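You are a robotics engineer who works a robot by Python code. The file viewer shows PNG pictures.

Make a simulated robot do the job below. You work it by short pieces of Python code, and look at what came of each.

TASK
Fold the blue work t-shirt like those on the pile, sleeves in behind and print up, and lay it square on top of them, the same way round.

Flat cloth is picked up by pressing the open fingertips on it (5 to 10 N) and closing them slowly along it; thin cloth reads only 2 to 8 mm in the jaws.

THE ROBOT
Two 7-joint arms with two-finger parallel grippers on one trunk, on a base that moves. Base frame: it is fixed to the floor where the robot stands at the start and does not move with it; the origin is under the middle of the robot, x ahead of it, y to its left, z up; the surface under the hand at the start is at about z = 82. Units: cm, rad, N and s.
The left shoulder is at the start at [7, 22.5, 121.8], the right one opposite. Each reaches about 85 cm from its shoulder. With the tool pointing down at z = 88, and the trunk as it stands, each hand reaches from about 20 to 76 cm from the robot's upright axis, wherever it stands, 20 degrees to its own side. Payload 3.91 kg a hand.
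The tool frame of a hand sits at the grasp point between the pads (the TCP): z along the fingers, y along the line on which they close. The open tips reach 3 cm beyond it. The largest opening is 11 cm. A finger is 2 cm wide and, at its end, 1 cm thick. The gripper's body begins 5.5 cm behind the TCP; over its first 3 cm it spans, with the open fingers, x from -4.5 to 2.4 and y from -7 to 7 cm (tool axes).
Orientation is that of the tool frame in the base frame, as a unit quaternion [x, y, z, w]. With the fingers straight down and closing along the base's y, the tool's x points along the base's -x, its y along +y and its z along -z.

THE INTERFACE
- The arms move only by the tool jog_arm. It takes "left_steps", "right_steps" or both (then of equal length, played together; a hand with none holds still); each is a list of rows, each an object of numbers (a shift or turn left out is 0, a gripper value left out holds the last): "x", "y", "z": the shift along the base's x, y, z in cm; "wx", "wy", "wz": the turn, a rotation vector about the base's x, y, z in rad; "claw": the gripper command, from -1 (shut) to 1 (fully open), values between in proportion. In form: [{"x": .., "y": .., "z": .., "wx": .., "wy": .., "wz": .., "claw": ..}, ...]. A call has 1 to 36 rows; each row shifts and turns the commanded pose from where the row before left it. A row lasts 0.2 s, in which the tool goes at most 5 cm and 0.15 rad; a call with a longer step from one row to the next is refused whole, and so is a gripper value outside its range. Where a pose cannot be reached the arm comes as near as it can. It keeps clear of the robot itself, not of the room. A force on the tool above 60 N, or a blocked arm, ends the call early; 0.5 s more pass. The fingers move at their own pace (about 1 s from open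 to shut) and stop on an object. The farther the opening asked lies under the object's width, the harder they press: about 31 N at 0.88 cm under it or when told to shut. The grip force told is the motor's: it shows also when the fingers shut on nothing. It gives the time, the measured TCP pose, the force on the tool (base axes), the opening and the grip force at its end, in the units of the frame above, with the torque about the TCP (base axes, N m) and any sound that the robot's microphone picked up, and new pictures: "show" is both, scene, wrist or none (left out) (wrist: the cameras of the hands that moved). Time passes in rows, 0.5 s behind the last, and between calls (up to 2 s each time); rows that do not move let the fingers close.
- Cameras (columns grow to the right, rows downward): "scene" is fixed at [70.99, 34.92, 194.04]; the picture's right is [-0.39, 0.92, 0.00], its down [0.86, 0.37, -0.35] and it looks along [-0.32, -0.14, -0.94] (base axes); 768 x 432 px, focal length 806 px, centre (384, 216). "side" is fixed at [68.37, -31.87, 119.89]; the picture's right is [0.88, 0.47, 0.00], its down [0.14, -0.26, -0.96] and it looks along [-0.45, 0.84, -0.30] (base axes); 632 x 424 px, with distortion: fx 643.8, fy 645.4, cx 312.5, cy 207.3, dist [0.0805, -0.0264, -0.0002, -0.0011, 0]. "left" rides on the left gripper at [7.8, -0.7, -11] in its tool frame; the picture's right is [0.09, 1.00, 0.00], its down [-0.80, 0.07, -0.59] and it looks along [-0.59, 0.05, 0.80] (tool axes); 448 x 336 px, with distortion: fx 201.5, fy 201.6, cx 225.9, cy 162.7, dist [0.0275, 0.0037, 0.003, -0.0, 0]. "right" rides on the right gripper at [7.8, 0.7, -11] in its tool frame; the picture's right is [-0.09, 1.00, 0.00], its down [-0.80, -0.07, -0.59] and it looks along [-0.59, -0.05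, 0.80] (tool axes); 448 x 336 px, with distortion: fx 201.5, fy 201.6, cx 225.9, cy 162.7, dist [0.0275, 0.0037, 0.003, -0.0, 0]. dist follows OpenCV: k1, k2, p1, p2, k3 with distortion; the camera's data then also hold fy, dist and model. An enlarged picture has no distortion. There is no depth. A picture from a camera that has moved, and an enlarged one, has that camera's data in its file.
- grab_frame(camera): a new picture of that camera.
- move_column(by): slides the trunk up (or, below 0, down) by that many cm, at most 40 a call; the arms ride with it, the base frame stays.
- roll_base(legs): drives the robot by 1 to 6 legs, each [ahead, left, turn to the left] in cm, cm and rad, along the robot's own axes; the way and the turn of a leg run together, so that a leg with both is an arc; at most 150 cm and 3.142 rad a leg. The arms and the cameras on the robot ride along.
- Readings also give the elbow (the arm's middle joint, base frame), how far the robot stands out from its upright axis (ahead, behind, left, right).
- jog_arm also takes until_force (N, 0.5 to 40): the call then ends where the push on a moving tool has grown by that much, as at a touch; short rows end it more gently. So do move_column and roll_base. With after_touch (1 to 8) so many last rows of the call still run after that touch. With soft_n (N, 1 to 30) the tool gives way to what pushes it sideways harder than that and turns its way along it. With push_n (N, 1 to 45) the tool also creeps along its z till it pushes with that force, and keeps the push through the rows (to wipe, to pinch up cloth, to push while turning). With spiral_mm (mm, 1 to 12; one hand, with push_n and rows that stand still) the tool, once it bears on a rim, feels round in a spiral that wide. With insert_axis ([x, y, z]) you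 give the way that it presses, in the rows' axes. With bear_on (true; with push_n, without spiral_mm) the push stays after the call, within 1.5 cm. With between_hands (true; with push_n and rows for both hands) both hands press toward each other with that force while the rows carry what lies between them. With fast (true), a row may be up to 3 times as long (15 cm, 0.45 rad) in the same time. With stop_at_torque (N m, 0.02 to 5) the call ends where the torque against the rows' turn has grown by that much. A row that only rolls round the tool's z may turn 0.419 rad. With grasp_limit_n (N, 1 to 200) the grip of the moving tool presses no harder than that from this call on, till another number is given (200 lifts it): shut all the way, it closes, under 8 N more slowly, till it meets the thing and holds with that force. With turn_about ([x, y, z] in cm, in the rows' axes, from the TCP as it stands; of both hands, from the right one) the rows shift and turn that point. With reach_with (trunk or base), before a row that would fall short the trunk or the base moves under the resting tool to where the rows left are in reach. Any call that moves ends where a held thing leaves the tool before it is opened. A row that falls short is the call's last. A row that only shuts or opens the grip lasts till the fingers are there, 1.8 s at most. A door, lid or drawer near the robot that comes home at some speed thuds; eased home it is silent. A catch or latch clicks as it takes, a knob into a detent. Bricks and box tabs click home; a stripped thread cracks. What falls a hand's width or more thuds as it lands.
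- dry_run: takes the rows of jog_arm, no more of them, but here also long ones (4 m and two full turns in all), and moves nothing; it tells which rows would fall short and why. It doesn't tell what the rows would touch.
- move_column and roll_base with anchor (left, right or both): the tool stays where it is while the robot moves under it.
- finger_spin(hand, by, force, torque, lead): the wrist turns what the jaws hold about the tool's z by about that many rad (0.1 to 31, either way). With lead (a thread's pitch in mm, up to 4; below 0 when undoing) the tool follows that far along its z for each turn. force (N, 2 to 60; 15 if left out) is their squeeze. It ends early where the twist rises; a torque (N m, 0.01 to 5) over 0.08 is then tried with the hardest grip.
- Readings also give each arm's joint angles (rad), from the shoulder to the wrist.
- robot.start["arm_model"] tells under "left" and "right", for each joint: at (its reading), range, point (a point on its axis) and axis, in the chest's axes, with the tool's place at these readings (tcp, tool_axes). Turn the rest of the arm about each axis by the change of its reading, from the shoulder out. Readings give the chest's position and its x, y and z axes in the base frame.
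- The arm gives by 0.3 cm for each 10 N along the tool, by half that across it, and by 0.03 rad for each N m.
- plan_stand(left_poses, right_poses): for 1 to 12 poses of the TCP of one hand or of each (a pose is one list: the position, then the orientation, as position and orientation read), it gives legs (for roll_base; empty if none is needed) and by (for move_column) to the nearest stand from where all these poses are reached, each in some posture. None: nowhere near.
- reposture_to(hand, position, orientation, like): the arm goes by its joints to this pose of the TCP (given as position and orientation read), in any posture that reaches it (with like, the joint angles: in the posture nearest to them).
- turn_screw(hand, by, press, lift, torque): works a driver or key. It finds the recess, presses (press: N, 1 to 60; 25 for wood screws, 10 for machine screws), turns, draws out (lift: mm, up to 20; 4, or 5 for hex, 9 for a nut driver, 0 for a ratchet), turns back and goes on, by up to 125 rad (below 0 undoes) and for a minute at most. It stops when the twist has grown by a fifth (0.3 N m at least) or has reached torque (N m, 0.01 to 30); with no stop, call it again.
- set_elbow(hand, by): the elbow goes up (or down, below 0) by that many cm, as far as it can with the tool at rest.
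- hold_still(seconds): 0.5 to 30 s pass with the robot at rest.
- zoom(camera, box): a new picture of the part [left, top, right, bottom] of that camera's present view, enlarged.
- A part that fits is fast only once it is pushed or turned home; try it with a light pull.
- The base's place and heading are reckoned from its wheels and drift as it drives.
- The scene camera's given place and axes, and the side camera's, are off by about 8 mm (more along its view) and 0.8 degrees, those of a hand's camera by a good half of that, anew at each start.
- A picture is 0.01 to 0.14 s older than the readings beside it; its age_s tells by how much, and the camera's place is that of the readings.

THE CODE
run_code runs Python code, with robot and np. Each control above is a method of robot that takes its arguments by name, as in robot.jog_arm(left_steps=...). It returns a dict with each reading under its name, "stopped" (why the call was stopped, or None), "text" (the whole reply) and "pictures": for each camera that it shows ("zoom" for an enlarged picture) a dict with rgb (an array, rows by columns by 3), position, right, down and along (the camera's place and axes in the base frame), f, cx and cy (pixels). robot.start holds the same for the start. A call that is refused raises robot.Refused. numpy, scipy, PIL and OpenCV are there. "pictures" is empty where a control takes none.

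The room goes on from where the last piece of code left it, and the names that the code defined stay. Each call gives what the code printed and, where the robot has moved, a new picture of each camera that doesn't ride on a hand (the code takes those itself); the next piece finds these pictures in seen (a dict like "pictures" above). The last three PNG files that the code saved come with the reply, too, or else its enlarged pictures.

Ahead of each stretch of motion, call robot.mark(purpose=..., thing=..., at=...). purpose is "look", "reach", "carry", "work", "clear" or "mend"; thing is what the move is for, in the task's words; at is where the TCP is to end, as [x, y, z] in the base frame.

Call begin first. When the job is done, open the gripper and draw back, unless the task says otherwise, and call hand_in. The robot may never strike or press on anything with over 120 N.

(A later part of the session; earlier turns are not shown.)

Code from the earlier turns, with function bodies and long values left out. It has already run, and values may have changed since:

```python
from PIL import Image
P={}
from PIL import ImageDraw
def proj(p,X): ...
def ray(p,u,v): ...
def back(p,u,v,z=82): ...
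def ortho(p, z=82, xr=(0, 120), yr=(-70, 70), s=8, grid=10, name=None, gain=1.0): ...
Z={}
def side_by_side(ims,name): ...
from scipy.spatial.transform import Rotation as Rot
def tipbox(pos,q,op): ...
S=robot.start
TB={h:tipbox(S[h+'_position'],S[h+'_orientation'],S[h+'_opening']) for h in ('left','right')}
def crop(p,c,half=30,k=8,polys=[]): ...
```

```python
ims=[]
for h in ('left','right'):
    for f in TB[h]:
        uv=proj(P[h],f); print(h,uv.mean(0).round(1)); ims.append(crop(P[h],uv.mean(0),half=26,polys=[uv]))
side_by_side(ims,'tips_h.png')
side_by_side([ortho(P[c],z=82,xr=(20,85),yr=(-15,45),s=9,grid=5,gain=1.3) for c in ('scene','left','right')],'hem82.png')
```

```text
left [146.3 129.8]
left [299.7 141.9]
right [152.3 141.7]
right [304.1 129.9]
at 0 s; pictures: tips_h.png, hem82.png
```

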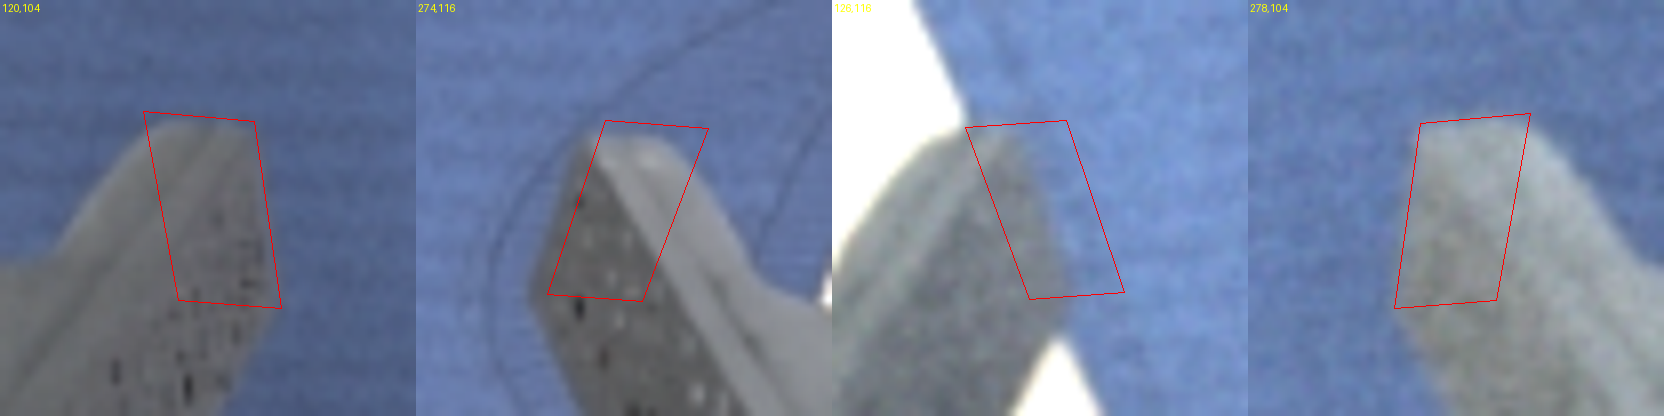

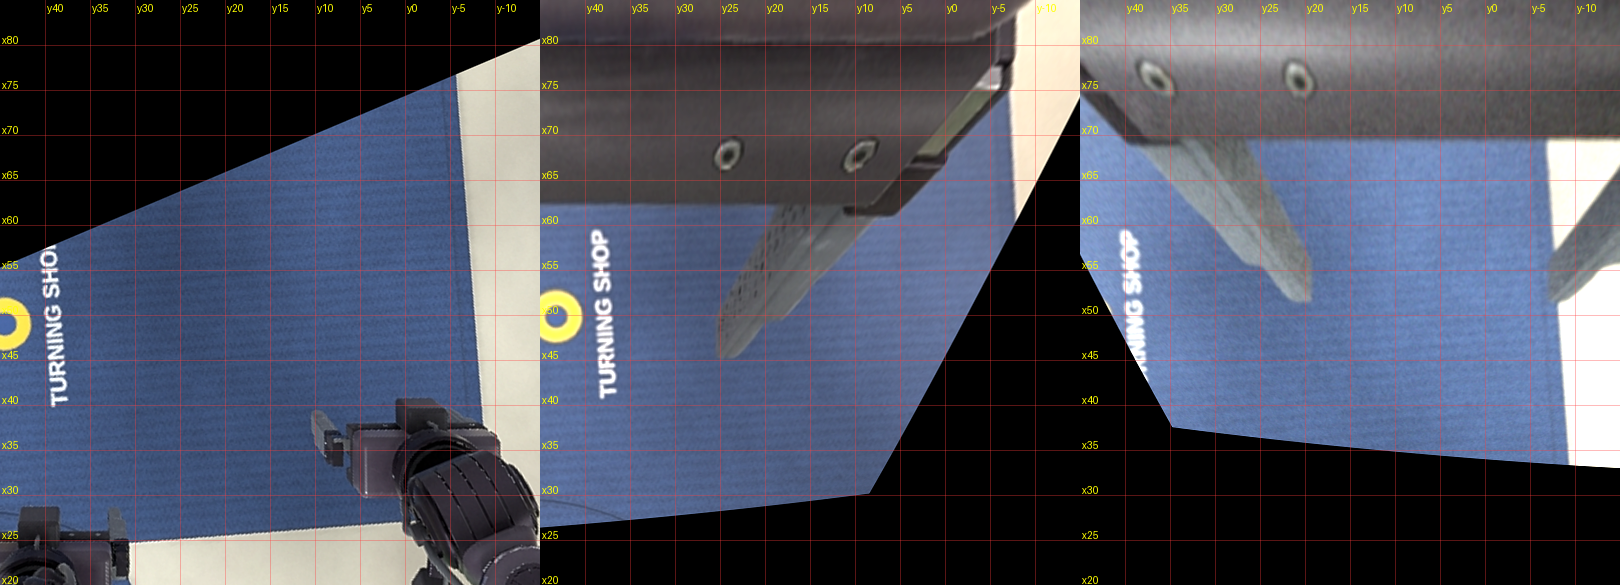

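```python
from scipy.optimize import least_squares
cams=['scene','side','left','right']
def corr(p,d):
    # d: shift in camera axes (3), rotation in camera axes (3)
    A=np.stack([p['right'],p['down'],p['along']],1).astype(float)
    q=dict(p); q['position']=np.asarray(p['position'])+A@d[:3]
    A2=A@Rot.from_rotvec(d[3:]).as_matrix()
    q['right'],q['down'],q['along']=A2.T
    return q
def px(c,x,y,z=82): return proj(P[c],[x,y,z])
def o1(c,u,v,off): return px(c,80-v/11,72-(u-off)/11)
def o2(c,u,v,off): return px(c,85-v/9,45-(u-off)/9)
feat={'ring':[('scene',o1('scene',302.5,341,0)),('side',o1('side',835,328,517)),('left',o1('left',1350.5,331,1034))],
'neckN':[('scene',o1('scene',96,442,0)),('side',o1('side',642,423,517)),('left',o1('left',1148,429,1034))],
'seam':[('scene',o1('scene',175,587,0)),('side',o1('side',718,568,517)),('left',o1('left',1222,571,1034))],
'tcorner':[('scene',o1('scene',58,795,0)),('side',o1('side',606,762,517))],
'slv':[('scene',o1('scene',458,661,0)),('side',o1('side',983,643,517))],
'T':[('scene',o1('scene',362,441,0)),('side',o1('side',889,427,517)),('left',o1('left',1406,431,1034))],
'P':[('side',o1('side',882,224,517)),('left',o1('left',1399,227,1034)),('right',o2('right',1123,230,1080))],
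'neckF':[('side',o1('side',634,257,517))],'armpit':[('side',o1('side',960,595,517))]}
hem=[('scene',o2('scene',456.5,76,0)),('scene',o2('scene',483,420,0)),('left',o2('left',1009,90,540)),('left',o2('left',1016,215,540)),('right',o2('right',1546,142,1080)),('right',o2('right',1569,463,1080))]
edge=[('scene',o2('scene',132,542,0)),('scene',o2('scene',400,522,0)),('side',px('side',25.95,31)),('side',px('side',27.4,7))]
pileT=[('scene',px('scene',53.7,-26.1,86)),('right',px('right',54.7,-27.6,86))]
tips=[('scene',TB['left'][0],(5.3,-2.3),1.2),('scene',TB['left'][1],(9,-2.0),1.2),('scene',TB['right'][1],(3,-0.7),1.2),
('side',TB['left'][1],(6.6,4.0),1),('side',TB['right'][0],(9.5,-.3),1.5),('side',TB['right'][1],(9.3,2.3),1),
('left',TB['left'][0],(0,.6),1.5),('left',TB['left'][1],(-2.4,1.2),1.5),('right',TB['right'][0],(-6.5,.8),1.5),('right',TB['right'][1],(-0.3,0),1.5)]
fn=list(feat)
def unpack(v):
    D={c:v[6*i:6*i+6] for i,c in enumerate(cams)}; z=v[24]; hl=v[25:27]; el=v[27:29]; pt=v[29:32]; F={n:v[32+2*i:34+2*i] for i,n in enumerate(fn)}
    return D,z,hl,el,pt,F
def res(v):
    D,z,hl,el,pt,F=unpack(v); Q={c:corr(P[c],D[c]) for c in cams}; r=[(z-82.1)/0.5]
    for c in cams:
        k=1 if c in('scene','side') else .55
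        r+=list(D[c][:3]/(np.array([.6,.6,1.2])*k))+list(D[c][3:]/(.012*k))
    for n in fn:
        for c,uv in feat[n]: r+=list((proj(Q[c],[*F[n],z])-uv)/(1.0 if c=='scene' else .7))
    for c,uv in hem:
        X=back(Q[c],*uv,z); r.append((X[1]-(hl[0]+hl[1]*(X[0]-52)))/.2)
    for c,uv in edge:
        X=back(Q[c],*uv,z); r.append((X[0]-(el[0]+el[1]*(X[1]-20)))/.2)
    for c,uv in pileT: r+=list((proj(Q[c],pt)-uv)/1.5)
    for c,f,o,s in tips: r+=list((proj(Q[c],f).mean(0)-proj(P[c],f).mean(0)-o)/s)
    return np.array(r)
v0=np.r_[np.zeros(24),82,-7,0.05,26,-.05,54,-27,86,np.concatenate([back(P[feat[n][0][0]],*feat[n][0][1])[:2] for n in fn])]
sol=least_squares(res,v0); DC,z0,hl,el,pt,F=unpack(sol.x)
print('cost',sol.cost,len(sol.fun)-len(v0)); print(np.round(sol.fun,1))
for c in cams: print(c,DC[c][:3].round(2),np.degrees(DC[c][3:]).round(2))
print('z',z0,'hem',hl,'edge',el,'pileT',pt); print({n:F[n].round(2) for n in fn})
def C(p,c): return corr(p,DC[c])
side_by_side([ortho(C(Z['s_pile'],'scene'),z=pt[2],xr=(30,90),yr=(-55,-5),s=14,grid=5,gain=1.5),ortho(C(Z['r_pile'],'right'),z=pt[2],xr=(30,90),yr=(-55,-5),s=14,grid=5,gain=1.3)],'pile86.png')
ortho(C(P['scene'],'scene'),z=z0,xr=(0,90),yr=(-55,72),s=11,grid=5,gain=1.3,name='o_scene.png')
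```

```text
cost 14.803576173150923 51
[ 0.6 -0.1  0.2  1.7 -0.1 -0.4  0.5 -1.6  1.   0.3  1.1  0.3 -0.6 -0.2
  0.  -0.5  0.7  1.4 -0.8  0.9 -0.3  0.9  0.2 -0.6 -0.5 -0.1  0.1 -0.1
  0.3  0.3 -0.1 -0.2 -0.1 -0.5 -0.1  0.3  0.7 -0.2 -0.7  2.1 -0.5 -0.5
 -1.2 -0.1  0.5 -0.4 -0.4 -0.2  0.2 -0.1 -0.4  0.7  0.2 -0.3  0.7 -0.1
  0.2  0.1 -0.1  0.   0.3 -0.2 -0.3 -0.   0.  -0.   0.  -0.2 -0.3 -0.1
 -0.2  0.5  0.3  0.5  0.  -0.5 -0.1 -0.  -0.1  0.1  0.   0.6  0.2 -0.4
  0.1 -0.4 -0.2 -0.9  0.3  0.3  0.5 -0.7 -0.4  0.4  0.3 -0.4  0.3  0.6
 -0.3  0.3  0.3]
scene [-0.05  0.09  2.03] [-0.06 -0.25  0.34]
side [-0.98  0.61  0.4 ] [ 0.77  0.22 -0.43]
left [-0.05  0.01 -0.36] [ 0.26  0.53 -0.31]
right [ 0.3  -0.09  0.59] [ 0.06 -0.23 -0.19]
z 82.39898439118066 hem [-7.52181753  0.0713127 ] edge [26.18638454 -0.07163379] pileT [ 53.75076776 -25.11138775  87.45368536]
{'ring': array([49.35, 43.51]), 'neckN': array([40.46, 61.85]), 'seam': array([27.47, 54.86]), 'tcorner': array([ 9.27, 65.36]), 'slv': array([20.88, 29.79]), 'T': array([40.41, 38.36]), 'P': array([58.82, 39.19]), 'neckF': array([55.74, 62.63]), 'armpit': array([25.24, 31.87])}
at 0 s; pictures: pile86.png, o_scene.png
```

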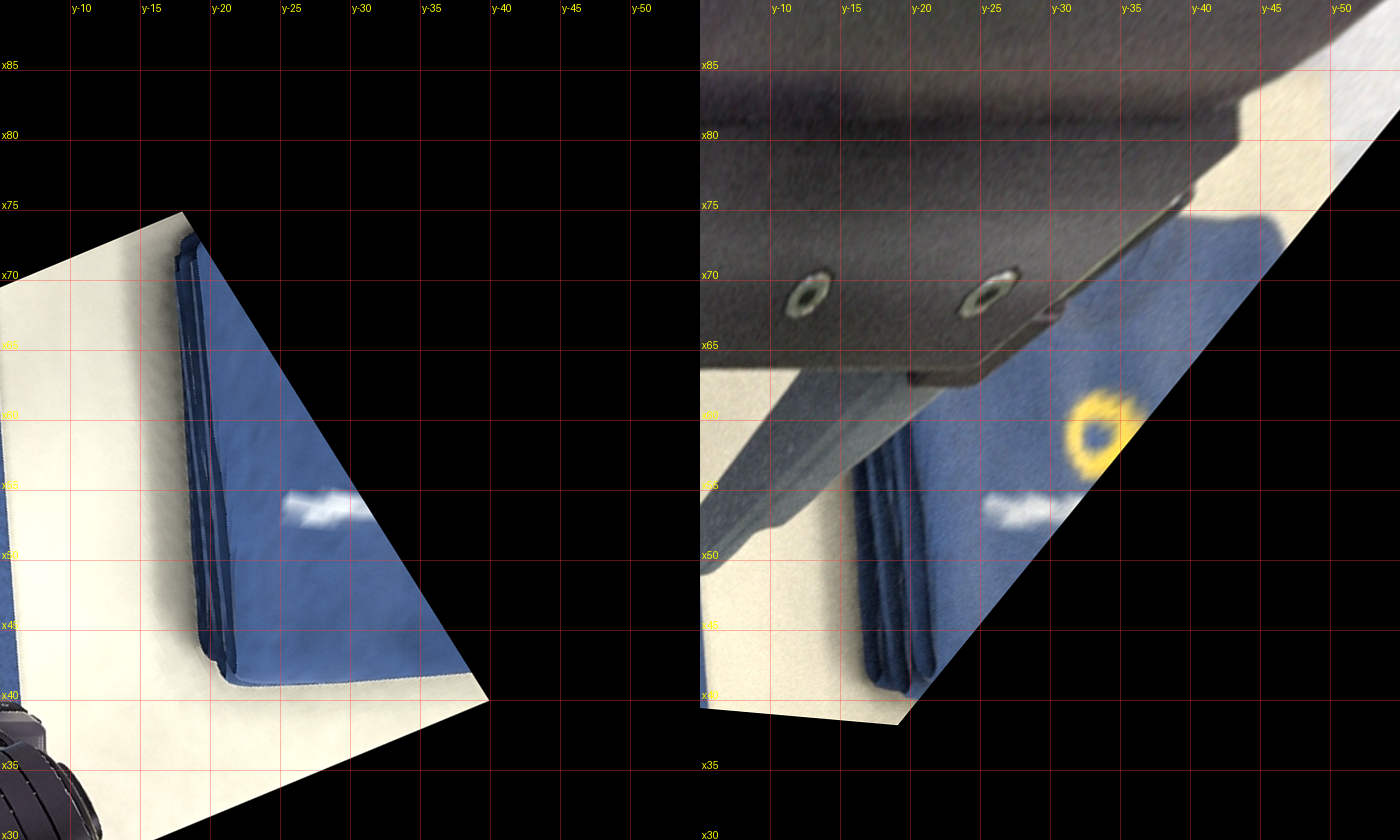

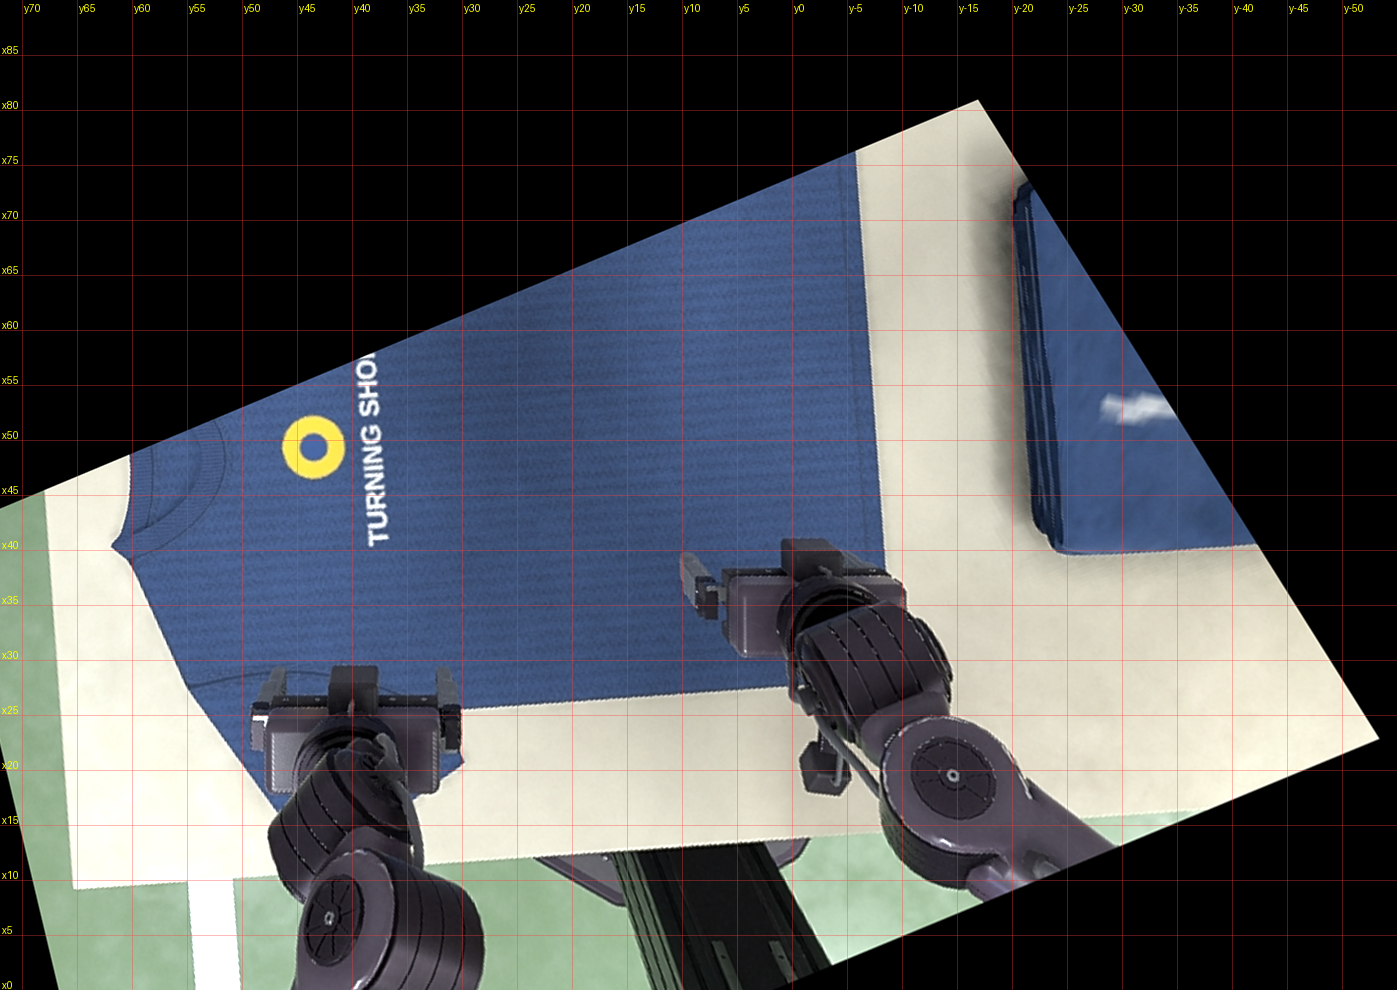

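```python
from scipy.spatial.transform import Slerp
R0=Rot.from_quat([0,1,0,0])
TH=0.0705; O=np.array([52.95,-7.45]); ZT=82.2
def eu(th=None): th=TH if th is None else th; return np.array([np.cos(th),np.sin(th),0])
def ev(th=None): th=TH if th is None else th; return np.array([-np.sin(th),np.cos(th),0])
EZ=np.array([0,0,1.])
def W(u,v,z): return np.r_[O,0]+u*eu()+v*ev()+z*EZ
def UV(X): d=np.r_[np.asarray(X)[:2]-O,0]; return np.array([d@eu(),d@ev()])
def ori(yaw,tilt=0,axis=None):
    return Rot.from_rotvec((ev() if axis is None else axis)*tilt)*Rot.from_rotvec([0,0,yaw])*R0
def claw(op): return float(np.clip(op/11*2-1,-1,1))
def cur(r,h): return np.array(r[h+'_position'],float),Rot.from_quat(r[h+'_orientation'])
def rows(p0,r0,poses):
    out=[]
    for ps in poses:
        p,r=ps[0],ps[1]
        d=np.asarray(p)-p0; w=(r*r0.inv()).as_rotvec()
        row=dict(x=float(d[0]),y=float(d[1]),z=float(d[2]),wx=float(w[0]),wy=float(w[1]),wz=float(w[2]))
        if len(ps)>2 and ps[2] is not None: row['claw']=claw(ps[2])
        out.append(row); p0=np.asarray(p); r0=r
    return out
def ease(n): t=np.arange(1,n+1)/n; return 0.5*(t*t*(3-2*t))+0.5*t if False else t*t*(3-2*t)
def tcp_from_tip(tip,r): return np.asarray(tip)-r.apply([0,0,3])
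def show(r):
    for k in ('stopped','clock','left_position','left_ft_force','left_opening','left_finger_force','right_position','right_ft_force','right_opening','right_finger_force','robot x, y, heading','left_elbow','right_elbow','left_joint angles','right_joint angles'):
        print(k,r.get(k))
for pxl in [(428,66),(468,105),(315,61),(338,55)]:
    print([back(C(P['scene'],'scene'),*pxl,z).round(1) for z in (15,30)])
YF=-np.pi/2+TH
sh=np.array([0,22,0])
for h,v in (('left',63.3),('right',2.5)):
    p0,r0=cur(S,h)
    seq=[(W(-13.7,v,92),ori(YF)),(W(-13.7,v,85.2),ori(YF)),(W(10,v,108),ori(YF)),(W(-20,v,86),ori(YF,-.5)),(W(-22,v,95),ori(YF,-.3)),(W(7,v,92),ori(YF)),(W(7,v,85.2),ori(YF)),(W(-17,v,108),ori(YF)),(W(7,v,86),ori(YF,.5))]
    seq=[(p-sh,r) for p,r in seq]
    d=robot.dry_run(**{h+'_steps':rows(p0,r0,seq)})
    print(h,d['text'])
```

```text
[array([-30.7,   3.1,  15. ]), array([-22.1,   5.7,  30. ])]
[array([-24.2,  16.2,  15. ]), array([-16.2,  17.8,  30. ])]
[array([-21.1, -23.8,  15. ]), array([-13.4, -18.8,  30. ])]
[array([-24.9, -19.1,  15. ]), array([-16.9, -14.6,  30. ])]
left left hand would fall short: row 5, 6, 7, 9 (row 5: joint 4 at its end (1 is at the shoulder); short by 8.8 cm and 0.192 rad; another posture of the arm reaches the last pose; with reach_with the robot looks for a place from which the rows are in reach)
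right right hand would fall short: row 5, 9 (row 5: joint 4 at its end (1 is at the shoulder); short by 6.8 cm and 0.157 rad; another posture of the arm reaches the last pose; with reach_with the robot looks for a place from which the rows are in reach)
at 0 s; pictures: scene, side
```

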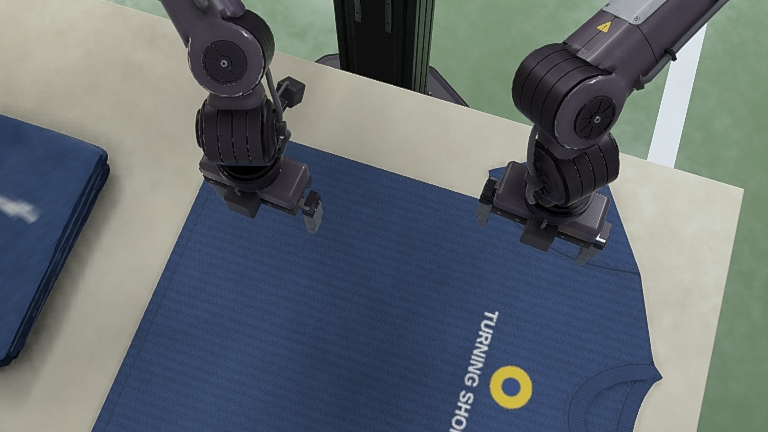

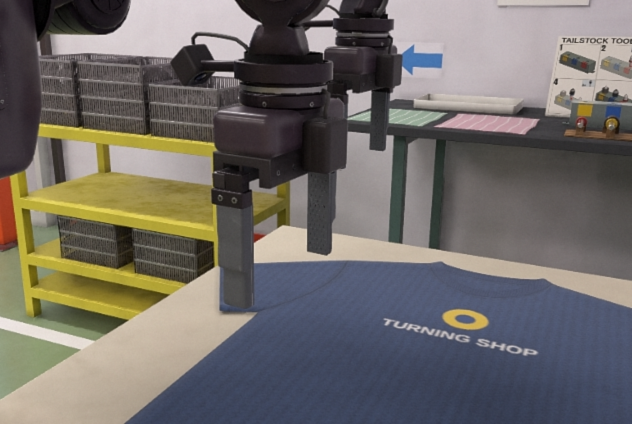

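```python
robot.mark(purpose='reach',thing='blue work t-shirt, shoulder and hem on the near fold line',at=[float(x) for x in W(-13.7,63.3,85.2)])
r=robot.roll_base(legs=[[0,22,0]],anchor='right')
print(r['text'])
```

```text
clock: 3.9
left_position: [36.4, 52.79, 105.84]
left_orientation: [0.002, 1.0, -0.001, -0.001]
left_ft_force: [0.2, -0.8, -0.6]
left_wrist_torque: [0.09, 0.1, 0.1]
left_opening: 10.99
left_finger_force: 0.0
left_joint angles: [0.031, 2.168, 0.005, 2.164, -1.237, 0.506, 2.244]
left_elbow: [8.8, 61.8, 138.7]
right_position: [43.85, 7.15, 103.17]
right_orientation: [0.003, 1.0, -0.001, -0.001]
right_ft_force: [1.2, 2.0, 1.4]
right_wrist_torque: [-0.23, 0.1, 0.02]
right_opening: 10.99
right_finger_force: 0.1
right_joint angles: [2.592, 0.099, -2.536, 1.983, -0.492, 0.674, -2.969]
right_elbow: [24.1, -10.0, 146.5]
trunk travel left (down, up): [-71.3, 22.7]
robot x, y, heading: [0.31, 14.32, -0.003]
stands out: [48.0, 26.0, 56.0, 31.0]
chest position: [0.53, 14.72, 121.81]
chest axes: [[1.0, -0.0042, -0.0032], [0.0042, 1.0, -0.0017], [0.0032, 0.0017, 1.0]]
cut short: leg 1
at 4 s; pictures: scene, side
```

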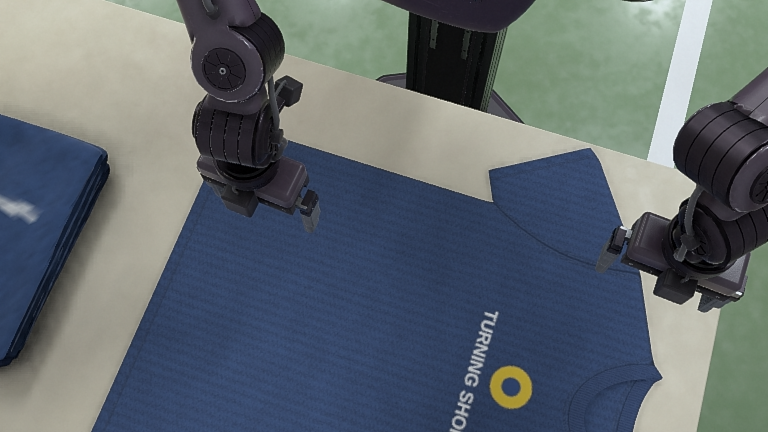

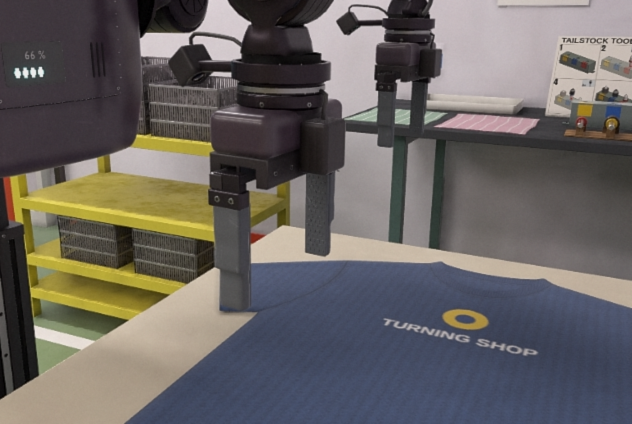

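```python
last=r
pic=C(seen['scene'],'scene')
for n,uv in (('tip',(591,148.5)),('lowcorner',(489,170.5)),('armpit',(492.5,203)),('seam',(640,273)),('neck',(662,377.5))):
    X=back(pic,*uv,82.4); print(n,X.round(1),UV(X).round(1))
def tp(u,v,h,tilt=0,yaw=YF):
    o=ori(yaw,tilt); return (tcp_from_tip(W(u,v,ZT+h),o),o)
for h,v in (('left',63.3),('right',2.5)):
    p0,r0=cur(last,h)
    seq=[tp(-13.7,v,6),tp(-13.7,v,0),tp(-10.9,v,0),tp(10,v,23),tp(-14.5,v,1.2,-.45),tp(-19,v,3,-.45),tp(-17,v,8,-.2),tp(10,v,6),tp(10,v,0),tp(7.2,v,0),tp(-15,v,22),tp(7.5,v,1.2,.35),tp(11,v,3,.3),tp(11,v,9,0)]
    uu=-14 if h=='left' else 7
    seq+=[tp(uu,33.3,9,0,TH),tp(uu,33.3,0,0,TH),tp(uu,33.3,38,0,TH)]
    d=robot.dry_run(**{h+'_steps':rows(p0,r0,seq)})
    print(h,d['text'])
```

```text
tip [11.6 42.8 82.4] [-37.7  53. ]
lowcorner [20.8 30.  82.4] [-29.4  39.6]
armpit [25.4 32.2 82.4] [-24.6  41.5]
seam [27.4 55.  82.4] [-21.1  64.1]
neck [40.4 61.9 82.4] [-7.6 70.1]
left left hand would fall short: row 9, 12, 13, 14, 15, 16, 17 (row 9: joint 1, 2 at its end (1 is at the shoulder); short by 4.1 cm and 0.0 rad; another posture of the arm reaches the last pose; with reach_with the robot looks for a place from which the rows are in reach)
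right right hand would fall short: row 12, 13, 14, 15, 16, 17 (row 12: joint 3 at its end (1 is at the shoulder); short by 3.5 cm and 0.035 rad; no clear posture reaches the last pose from here; it does with the base 7.1 cm ahead and 7.1 to the left; it does with the tool turned by [0.524, 0.035, 0.0] rad about the base axes; with reach_with the robot looks for a place from which the rows are in reach)
at 4 s; pictures: scene, side
```

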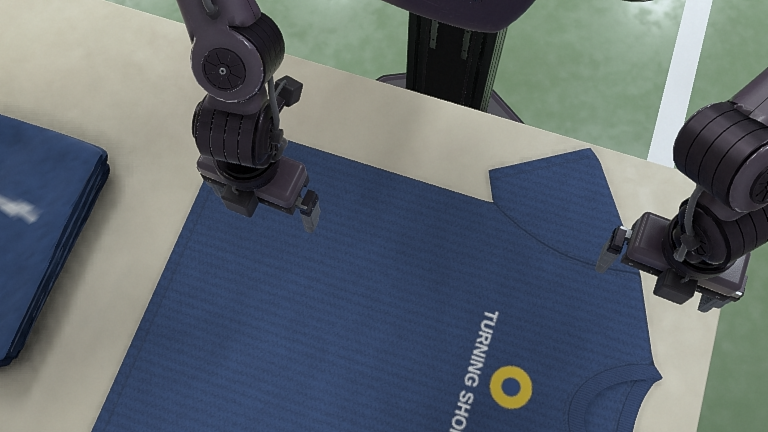

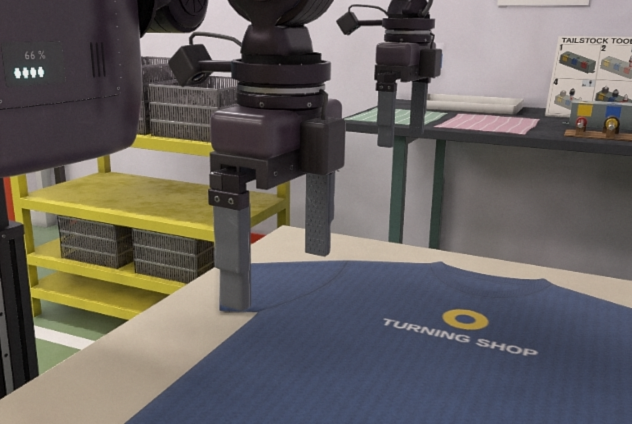

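```python
AM=S['arm_model']
def fk(h,q,full=False):
    m=AM[h]; R=np.eye(3); t=np.zeros(3); pts=[];axs=[]
    for i in range(7):
        a=np.array(m['axis'][i],float); a/=np.linalg.norm(a); p=np.array(m['point'][i],float)
        pts.append(R@p+t); axs.append(R@a)
        Ri=Rot.from_rotvec(a*(q[i]-m['at'][i])).as_matrix()
        t=t+R@(p-Ri@p); R=R@Ri
    tcp=R@np.array(m['tcp'])+t; T=R@np.array(m['tool_axes']).T
    return (tcp,T,np.array(pts),np.array(axs)) if full else (tcp,T)
def chest(r): return np.array(r['chest position']),np.array(r['chest axes']).T
cp,cA=chest(last)
for h in ('left','right'):
    t,T,pts,axs=fk(h,last[h+'_joint angles'],True); print(cp+cA@t,last[h+'_position'],cp+cA@pts[3])
RG=np.array(AM['left']['range'])
def ik(h,p,o,q0,cp,cA,wq=0.0,margin=0.03,qref=None):
    pt=cA.T@(p-cp); Rt=cA.T@o.as_matrix()
    qref=q0 if qref is None else qref
    def f(q):
        t,T=fk(h,q); return np.r_[t-pt,20*Rot.from_matrix(T@Rt.T).as_rotvec(),wq*(q-qref)]
    def J(q):
        t,T,pts,axs=fk(h,q,True); return np.r_[np.cross(axs,t-pts).T,20*axs.T,wq*np.eye(7)]
    s=least_squares(f,np.clip(q0,RG[:,0]+margin+1e-4,RG[:,1]-margin-1e-4),jac=J,bounds=(RG[:,0]+margin,RG[:,1]-margin),max_nfev=60)
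    return s.x,np.linalg.norm(s.fun[:6])
rng=np.random.default_rng(0)
def sols(h,p,o,cp,cA,n=60):
    out=[]
    for i in range(n):
        q,e=ik(h,p,o,rng.uniform(RG[:,0],RG[:,1]),cp,cA)
        if e<.1: out.append(q)
    out.sort(key=lambda q:(q[2]>0,q[0]))
    return out
np.set_printoptions(precision=2,suppress=True,linewidth=160)
for h,v in (('left',63.3),('right',2.5)):
    for nm,ps in (('near',tp(-13.7,v,0)),('far',tp(10,v,0))):
        print(h,nm)
        for q in sols(h,*ps,cp,cA,40)[::2]: print('  ',q,(cp+cA@fk(h,q,True)[2][3]))
```

```text
[ 36.06797155  52.58415869 106.06640247] [36.4, 52.79, 105.84] [  8.80918202  61.71222146 138.78087119]
[ 43.4821459    6.89137606 103.26575758] [43.85, 7.15, 103.17] [ 24.08552453  -9.98978189 146.51002712]
left near
   [-0.71  2.49 -0.28  2.07 -0.27  0.16  0.94] [ 24.09  55.52 138.39]
   [-0.6   2.01 -0.04  2.04 -0.81  0.05  0.69] [ 16.15  64.05 131.26]
   [-0.04  1.38 -0.18  1.96 -1.43 -0.26  0.46] [  9.05  66.3  115.73]
   [ 0.87  1.52 -1.2   1.98 -1.27 -0.16  0.51] [ 10.39  66.78 120.21]
   [ 1.24  1.52 -1.59  1.99 -1.25 -0.15  0.51] [ 10.57  66.78 120.7 ]
   [-1.12  1.64  0.74  1.99 -1.21 -0.13  0.53] [ 11.07  66.74 122.  ]
   [-0.08 -0.06  0.58  2.08 -0.   -1.98 -2.07] [ 6.37 36.36 91.79]
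   [-0.08 -0.06  0.58  2.08 -0.   -1.98 -2.07] [ 6.37 36.36 91.79]
   [ 1.6  -0.36  1.96  1.99  1.21 -0.13  1.61] [ 35.97  28.09 121.88]
   [ 1.73 -0.29  2.1   2.01  1.07 -0.06  1.55] [ 36.2   29.82 125.58]
   [ 2.06 -0.02  2.44  2.06  0.62  0.1   1.36] [ 34.48  37.38 134.52]
left far
   [ 1.29  0.73 -1.35  0.72 -1.44 -0.16  0.04] [ 30.25  55.27 115.72]
   [ 1.3   0.73 -1.37  0.73 -1.43 -0.15  0.04] [ 30.27  55.3  115.86]
   [ 1.31  0.73 -1.39  0.73 -1.42 -0.13  0.05] [ 30.29  55.32 116.02]
   [ 1.46  0.73 -1.79  0.81 -1.3   0.14  0.18] [ 30.7   55.47 118.84]
   [ 1.49  0.73 -1.85  0.83 -1.28  0.18  0.21] [ 30.79  55.44 119.35]
   [ 1.53  0.73 -1.94  0.85 -1.24  0.24  0.25] [ 30.91  55.36 120.07]
   [ 1.75  0.65 -2.48  1.   -0.92  0.53  0.54] [ 31.83  53.99 124.59]
   [ 0.7   0.22  0.53  0.99 -0.94 -1.79 -1.11] [ 27.34  44.39 100.77]
   [ 1.36 -0.01  1.53  0.72  1.44 -0.16  2.52] [ 36.62  38.51 115.7 ]
   [ 1.37 -0.01  1.55  0.72  1.43 -0.15  2.51] [ 36.65  38.5  115.87]
   [ 1.46 -0.01  1.78  0.79  1.34  0.07  2.41] [ 37.01  38.57 118.05]
   [1.69 0.07 2.32 0.98 0.96 0.5  2.05] [ 37.02  40.26 124.1 ]
   [1.77 0.12 2.5  1.05 0.76 0.61 1.88] [ 36.61  41.55 126.23]
right near
   [-0.12  0.01 -0.07  2.1  -0.   -1.98  1.57] [ 5.33 -8.18 91.81]
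   [-0.12  0.01 -0.07  2.1  -0.   -1.98  1.57] [ 5.33 -8.18 91.81]
   [-0.12  0.01 -0.07  2.1  -0.   -1.98  1.57] [ 5.33 -8.18 91.81]
   [-0.12  0.01 -0.07  2.1  -0.   -1.98  1.57] [ 5.33 -8.18 91.81]
   [-0.12  0.01 -0.07  2.1  -0.   -1.98  1.57] [ 5.33 -8.18 91.81]
   [-0.12  0.01 -0.07  2.1  -0.   -1.98  1.57] [ 5.33 -8.18 91.81]
   [-0.12  0.01 -0.07  2.1  -0.   -1.98  1.57] [ 5.33 -8.18 91.81]
   [ 1.26  0.92 -1.56  1.99 -1.43 -0.26 -2.17] [ 25.77 -30.81 115.81]
   [ 1.67  0.86 -2.06  2.02 -1.17 -0.12 -2.09] [ 27.92 -29.68 122.89]
   [-1.12  2.52  0.61  2.06 -0.81  0.03 -1.95] [ 30.18 -24.83 131.2 ]
   [-1.11  2.53  0.59  2.07 -0.79  0.04 -1.94] [ 30.28 -24.46 131.61]
right far
   [ 0.66 -0.04 -0.05  1.09 -0.01 -1.76  1.58] [27.1  -6.7  99.47]
   [ 0.67 -0.04 -0.12  1.08  0.22 -1.76  1.39] [27.23 -6.75 99.59]
   [ 0.74 -0.04 -0.24  0.98  0.76 -1.76  0.95] [ 28.59  -6.4  100.93]
   [ 0.88 -0.11 -0.24  0.73  1.28 -1.69  0.46] [ 31.21  -4.35 104.34]
   [ 0.96 -0.17 -0.1   0.6   1.43 -1.55  0.27] [ 32.32  -2.76 106.44]
   [ 0.97  0.06 -0.    0.59 -1.44 -1.53  2.88] [ 32.9  -10.01 106.62]
   [ 0.97  0.06 -0.    0.59 -1.44 -1.53  2.88] [ 32.91 -10.02 106.62]
   [ 1.36  0.24 -1.46  0.6  -1.43 -0.16 -2.88] [ 36.03 -13.34 115.83]
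   [ 1.36  0.24 -1.48  0.6  -1.43 -0.15 -2.87] [ 36.04 -13.35 115.92]
   [ 1.44  0.24 -1.72  0.67 -1.36  0.06 -2.78] [ 36.31 -13.46 117.59]
   [ 1.47  0.24 -1.83  0.7  -1.32  0.15 -2.73] [ 36.42 -13.46 118.42]
   [ 1.69  0.18 -2.41  0.92 -0.93  0.56 -2.34] [ 36.74 -12.26 123.89]
   [ 0.84 -0.02  0.17  0.8  -1.17 -1.72  2.57] [ 30.75  -7.86 103.34]
   [ 1.57 -0.37  2.09  0.79  1.18  0.35 -0.57] [ 35.66   1.07 120.71]
at 4 s; pictures: none, as the robot has not moved
```

```python
pl,ol=tp(-13.7,63.3,8)
for qq in ([1.3,1.5,-1.6,2,-1.2,-.1,.5],[1.6,1.4,-1.9,2,-1.2,-.1,.5],[1.9,1.4,-2.2,2,-1.2,-.1,.5]):
    q,e=ik('left',pl,ol,np.array(qq),cp,cA,wq=0.05); print(q,e,cp+cA@fk('left',q,True)[2][3])
qL,e=ik('left',pl,ol,np.array([1.5,1.45,-1.7,2,-1.2,-.1,.5]),cp,cA,wq=0.05)
q0=np.array(last['left_joint angles'])
for s in np.linspace(0,1,9):
    t,T,pts,_=fk('left',q0+s*(qL-q0),True); print(round(s,2),cp+cA@t,cp+cA@pts[3],T[:,2])
```

```text
[ 0.05  1.63 -0.17  2.09 -1.44 -0.    0.58] 0.006782572724445772 [  9.24  66.87 123.53]
[ 0.06  1.63 -0.17  2.09 -1.44 -0.    0.58] 0.00831733840574742 [  9.23  66.87 123.53]
[ 0.06  1.63 -0.18  2.09 -1.44 -0.    0.58] 0.009848360812421283 [  9.23  66.87 123.52]
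0.0 [ 36.07  52.58 106.07] [  8.81  61.71 138.78] [ 0.  0. -1.]
0.12 [ 36.15  53.3  104.67] [  8.82  62.8  137.06] [ 0.02 -0.   -1.  ]
0.25 [ 36.16  53.91 103.19] [  8.84  63.78 135.27] [ 0.02 -0.   -1.  ]
0.38 [ 36.09  54.4  101.63] [  8.88  64.62 133.41] [ 0.03 -0.   -1.  ]
0.5 [ 35.95  54.76 100.01] [  8.93  65.34 131.5 ] [ 0.03 -0.   -1.  ]
0.62 [35.74 54.98 98.35] [  8.99  65.93 129.55] [ 0.02 -0.   -1.  ]
0.75 [35.48 55.05 96.65] [  9.06  66.38 127.57] [ 0.02 -0.   -1.  ]
0.88 [35.17 54.97 94.93] [  9.14  66.7  125.55] [ 0.01 -0.   -1.  ]
1.0 [34.82 54.73 93.2 ] [  9.23  66.87 123.53] [ 0.  0. -1.]
at 4 s; pictures: none, as the robot has not moved
```

```python
for nm,ps in (('h8',tp(-13.7,63.3,8)),('h5',tp(-13.7,63.3,5)),('top',tp(10,63.3,23)),('mid',tp(0,63.3,11)),('end',tp(-13.5,63.3,1.2,-.4))):
    print(nm)
    ss=sols('left',*ps,cp,cA,60)
    for q in sorted(ss,key=lambda q:q[2])[::3]: print('  ',q,(cp+cA@fk('left',q,True)[2][3]))
```

```text
h8
   [-0.38  2.53 -0.36  2.18 -0.39  0.32  0.92] [ 18.11  54.55 143.63]
   [-0.34  2.44 -0.32  2.18 -0.52  0.3   0.87] [ 16.65  56.79 142.35]
   [-0.3   2.31 -0.27  2.17 -0.67  0.28  0.81] [ 14.96  59.34 140.33]
   [ 0.05  1.64 -0.16  2.09 -1.44 -0.    0.58] [  9.25  66.87 123.56]
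   [ 0.02  1.65 -0.15  2.09 -1.42  0.    0.59] [  9.28  66.85 123.84]
   [-0.13  1.87 -0.14  2.12 -1.19  0.11  0.64] [ 10.41  65.69 129.97]
   [-0.07  1.73 -0.12  2.1  -1.33  0.05  0.61] [  9.63  66.56 126.3 ]
   [ 1.95 -0.34  2.02  2.13  1.12  0.14  1.47] [ 34.43  28.63 131.61]
   [ 2.04 -0.29  2.1   2.14  1.01  0.18  1.44] [ 33.78  29.82 134.02]
   [ 2.3  -0.1   2.36  2.17  0.64  0.28  1.31] [ 30.47  35.32 140.84]
h5
   [ 2.13  1.56 -2.31  2.05 -1.4  -0.08  0.55] [  9.48  66.9  121.57]
   [ 1.16  1.57 -1.34  2.05 -1.41 -0.09  0.55] [  9.45  66.9  121.43]
   [ 0.55  1.56 -0.73  2.05 -1.41 -0.09  0.55] [  9.43  66.9  121.32]
   [-0.48  2.46 -0.31  2.15 -0.42  0.25  0.9 ] [ 19.52  56.33 141.24]
   [-0.34  2.04 -0.15  2.11 -0.91  0.13  0.71] [ 13.58  63.8  133.73]
   [-0.62  1.58  0.43  2.05 -1.4  -0.08  0.55] [  9.51  66.9  121.74]
   [ 1.98 -0.25  2.16  2.11  0.96  0.11  1.45] [ 34.65  30.85 132.56]
   [2.36 0.11 2.53 2.15 0.36 0.26 1.22] [ 29.32  41.24 141.76]
top
   [ 2.18  0.61 -2.49  0.97 -1.42  0.7   0.27] [ 29.05  52.92 134.95]
   [ 2.17  0.61 -2.47  0.97 -1.43  0.69  0.26] [ 29.1   53.   134.76]
   [ 2.17  0.61 -2.47  0.97 -1.44  0.68  0.25] [ 29.11  53.02 134.73]
   [-0.97  2.54  0.65  0.97 -1.42  0.7   0.27] [ 29.06  52.93 134.94]
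   [-0.97  2.53  0.66  0.97 -1.42  0.7   0.27] [ 29.06  52.94 134.92]
   [-0.97  2.53  0.66  0.97 -1.42  0.7   0.26] [ 29.06  52.95 134.9 ]
   [-0.97  2.53  0.66  0.97 -1.43  0.69  0.26] [ 29.08  52.97 134.86]
   [-0.97  2.53  0.67  0.97 -1.43  0.69  0.26] [ 29.09  53.01 134.79]
   [2.06 0.03 2.1  0.97 1.42 0.7  2.29] [ 34.16  39.47 134.95]
   [2.29 0.11 2.51 1.2  0.8  1.   1.85] [ 30.67  41.28 140.15]
mid
   [ 2.26  1.01 -2.53  1.61 -1.21  0.33  0.57] [ 21.45  61.67 131.27]
   [ 2.08  1.1  -2.24  1.58 -1.35  0.22  0.5 ] [ 21.14  62.84 128.06]
   [ 1.94  1.13 -2.05  1.56 -1.43  0.16  0.47] [ 21.04  63.28 126.15]
   [ 1.94  1.13 -2.04  1.56 -1.44  0.15  0.47] [ 21.04  63.29 126.11]
   [ 1.93  1.13 -2.04  1.56 -1.44  0.15  0.47] [ 21.04  63.29 126.09]
   [ 1.93  1.13 -2.04  1.56 -1.44  0.15  0.47] [ 21.04  63.29 126.09]
   [-0.71  2.34  0.23  1.67 -0.89  0.49  0.72] [ 22.5   58.18 136.65]
   [-0.73  2.29  0.31  1.66 -0.97  0.46  0.68] [ 22.21  59.12 135.51]
   [ 1.75 -0.29  1.78  1.56  1.42  0.17  1.95] [ 36.13  30.08 126.51]
   [ 2.25 -0.02  2.46  1.7   0.64  0.58  1.57] [ 31.51  37.42 139.56]
end
   [ 2.29  2.21 -2.46  2.23 -1.15 -0.56  0.06] [ -4.37  61.82 109.61]
   [ 1.44  1.88 -1.94  2.26 -0.74 -0.4   0.25] [ -0.05  66.09 122.11]
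   [ 0.99  1.85 -1.58  2.27 -0.63 -0.37  0.31] [  2.02  66.32 125.37]
   [ 0.16  1.94 -0.92  2.28 -0.4  -0.33  0.43] [  7.04  65.48 131.23]
   [-0.67  2.52 -0.59  2.28  0.25 -0.31  0.77] [ 23.34  55.28 139.38]
   [-0.64  2.48 -0.59  2.28  0.21 -0.3   0.75] [ 22.32  56.21 139.29]
   [-0.16 -0.21  0.54  2.25  0.91 -1.69 -2.97] [ 4.14 31.55 92.42]
   [-0.16 -0.22  0.55  2.25  0.9  -1.69 -2.97] [ 4.17 31.43 92.44]
   [-0.12 -0.33  0.65  2.27  0.61 -1.66 -2.82] [ 5.4 28.3 93.1]
   [-0.1  -0.37  0.7   2.27  0.49 -1.65 -2.76] [ 5.96 27.24 93.4 ]
   [ 1.46 -0.33  1.9   2.2   1.43 -0.69  1.32] [ 35.91  28.82 117.89]
   [ 1.87 -0.08  2.25  2.24  1.02 -0.5   1.16] [ 36.26  36.07 129.61]
   [ 2.18  0.26  2.46  2.27  0.64 -0.37  0.97] [ 31.65  45.62 137.07]
   [ 2.77  0.94  2.52  2.28 -0.08 -0.3   0.59] [ 14.88  61.78 136.92]
at 4 s; pictures: none, as the robot has not moved
```

```python
def shift(seq,d): return [(p-np.r_[d,0],o) for p,o in seq]
for d in ([6,8],[9,8],[9,12]):
  for h,v in (('left',63.3),('right',2.5)):
    p0,r0=cur(last,h)
    seq=[tp(-13.7,v,6),tp(-13.7,v,0),tp(-10.9,v,0),tp(11,v,23,-.4),tp(-13.5,v,1.2,-.4),tp(-17,v,3,-.4),tp(-14,v,7,-.2)]
    s2=[tp(11,v,6),tp(11,v,0),tp(8.2,v,0),tp(-14,v,22),tp(8.5,v,1.2,.3),tp(12,v,3,.25),tp(11,v,8,0)]
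    uu=-13 if h=='left' else 8
    s2+=[tp(uu,33.3,8,0,TH),tp(uu,33.3,0,0,TH),tp(uu,33.3,38,0,TH)]
    dd=robot.dry_run(**{h+'_steps':rows(p0,r0,seq+shift(s2,d))})
    print(d,h,dd['text'])
```

```text
[6, 8] left left hand would fall short: row 12, 13, 15, 16, 17 (row 12: joint 1, 2 at its end (1 is at the shoulder); short by 3.1 cm and 0.035 rad; another posture of the arm reaches the last pose; with reach_with the robot looks for a place from which the rows are in reach)
[6, 8] right right hand would fall short: row 16, 17 (row 16: joint 3, 7 at its end (1 is at the shoulder); short by 8.0 cm and 0.0 rad; another posture of the arm reaches the last pose; with reach_with the robot looks for a place from which the rows are in reach)
[9, 8] left left hand would fall short: row 11, 12, 13, 15, 16, 17 (row 11: joint 4, 5 at its end (1 is at the shoulder); short by 4.2 cm and 0.0 rad; another posture of the arm reaches the last pose; with reach_with the robot looks for a place from which the rows are in reach)
[9, 8] right right hand would fall short: row 11 (row 11: joint 3, 5 at its end (1 is at the shoulder); short by 2.0 cm and 0.0 rad; another posture of the arm reaches the last pose; with reach_with the robot looks for a place from which the rows are in reach)
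[9, 12] left left hand would fall short: row 11, 12, 13, 15, 16, 17 (row 11: joint 4, 5 at its end (1 is at the shoulder); short by 6.3 cm and 0.0 rad; another posture of the arm reaches the last pose; with reach_with the robot looks for a place from which the rows are in reach)
[9, 12] right right hand would fall short: row 11, 12, 16, 17 (row 11: joint 3, 5 at its end (1 is at the shoulder); short by 7.6 cm and 0.0 rad; another posture of the arm reaches the last pose; with reach_with the robot looks for a place from which the rows are in reach)
at 4 s; pictures: scene, side
```

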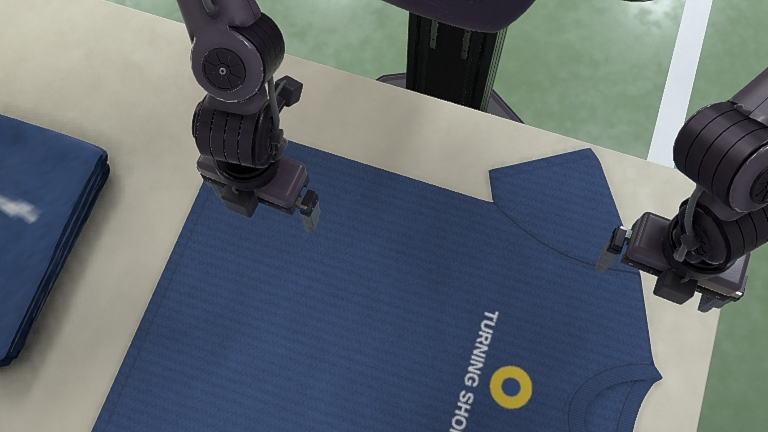

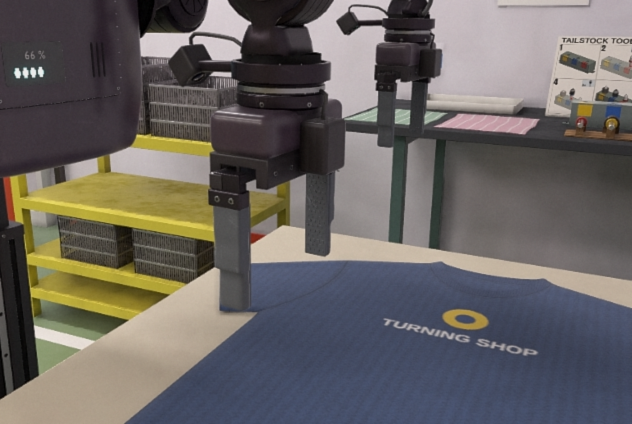

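```python
def go(r,tl=None,tr=None,n=14,opl=None,opr=None,arc=0,dry=False,**kw):
    st={}
    for h,t,op in (('left',tl,opl),('right',tr,opr)):
        if t is None: continue
        p0,r0=cur(r,h); sl=Slerp([0,1],Rot.concatenate([r0,t[1]])); o0=r[h+'_opening']
        ps=[(p0+s*(t[0]-p0)+EZ*arc*4*s*(1-s),sl(s),None if op is None else o0+s*(op-o0)) for s in ease(n)]
        st[h+'_steps']=rows(p0,r0,ps)
    return robot.dry_run(**st) if dry else robot.jog_arm(**st,**kw)
robot.mark(purpose='reach',thing='blue work t-shirt, shoulder and hem on the near fold line',at=[float(x) for x in W(-13.7,63.3,85.2)])
r=go(last,tp(-13.7,63.3,8),tp(-13.7,2.5,8),n=17,opl=6,opr=6,show='wrist'); last=r; show(r)
PL,PR=r['pictures']['left'],r['pictures']['right']
side_by_side([Image.fromarray(p['rgb']).resize((896,672),Image.LANCZOS) for p in (PL,PR)],'hands.png')
side_by_side([ortho(C(PL,'left'),z=82.3,xr=(10,65),yr=(25,72),s=12,grid=5,gain=1.2),ortho(C(PR,'right'),z=82.3,xr=(10,65),yr=(-35,12),s=12,grid=5,gain=1.2)],'oh.png')
```

```text
stopped None
clock 8.3
left_position [34.67, 54.61, 93.25]
left_ft_force [0.1, -1.3, 0.0]
left_opening 6.01
left_finger_force 0.1
right_position [39.0, -6.02, 93.27]
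right_ft_force [1.0, 2.8, 0.4]
right_opening 6.01
right_finger_force 0.1
robot x, y, heading [0.31, 14.32, -0.003]
left_elbow [12.5, 62.3, 137.1]
right_elbow [26.2, -29.3, 130.9]
left_joint angles [-0.204, 2.149, -0.239, 2.173, -0.873, 0.222, 0.749]
right_joint angles [2.072, 0.836, -2.238, 2.166, -1.162, 0.117, -1.976]
at 8 s; pictures: scene, side, hands.png, oh.png
```

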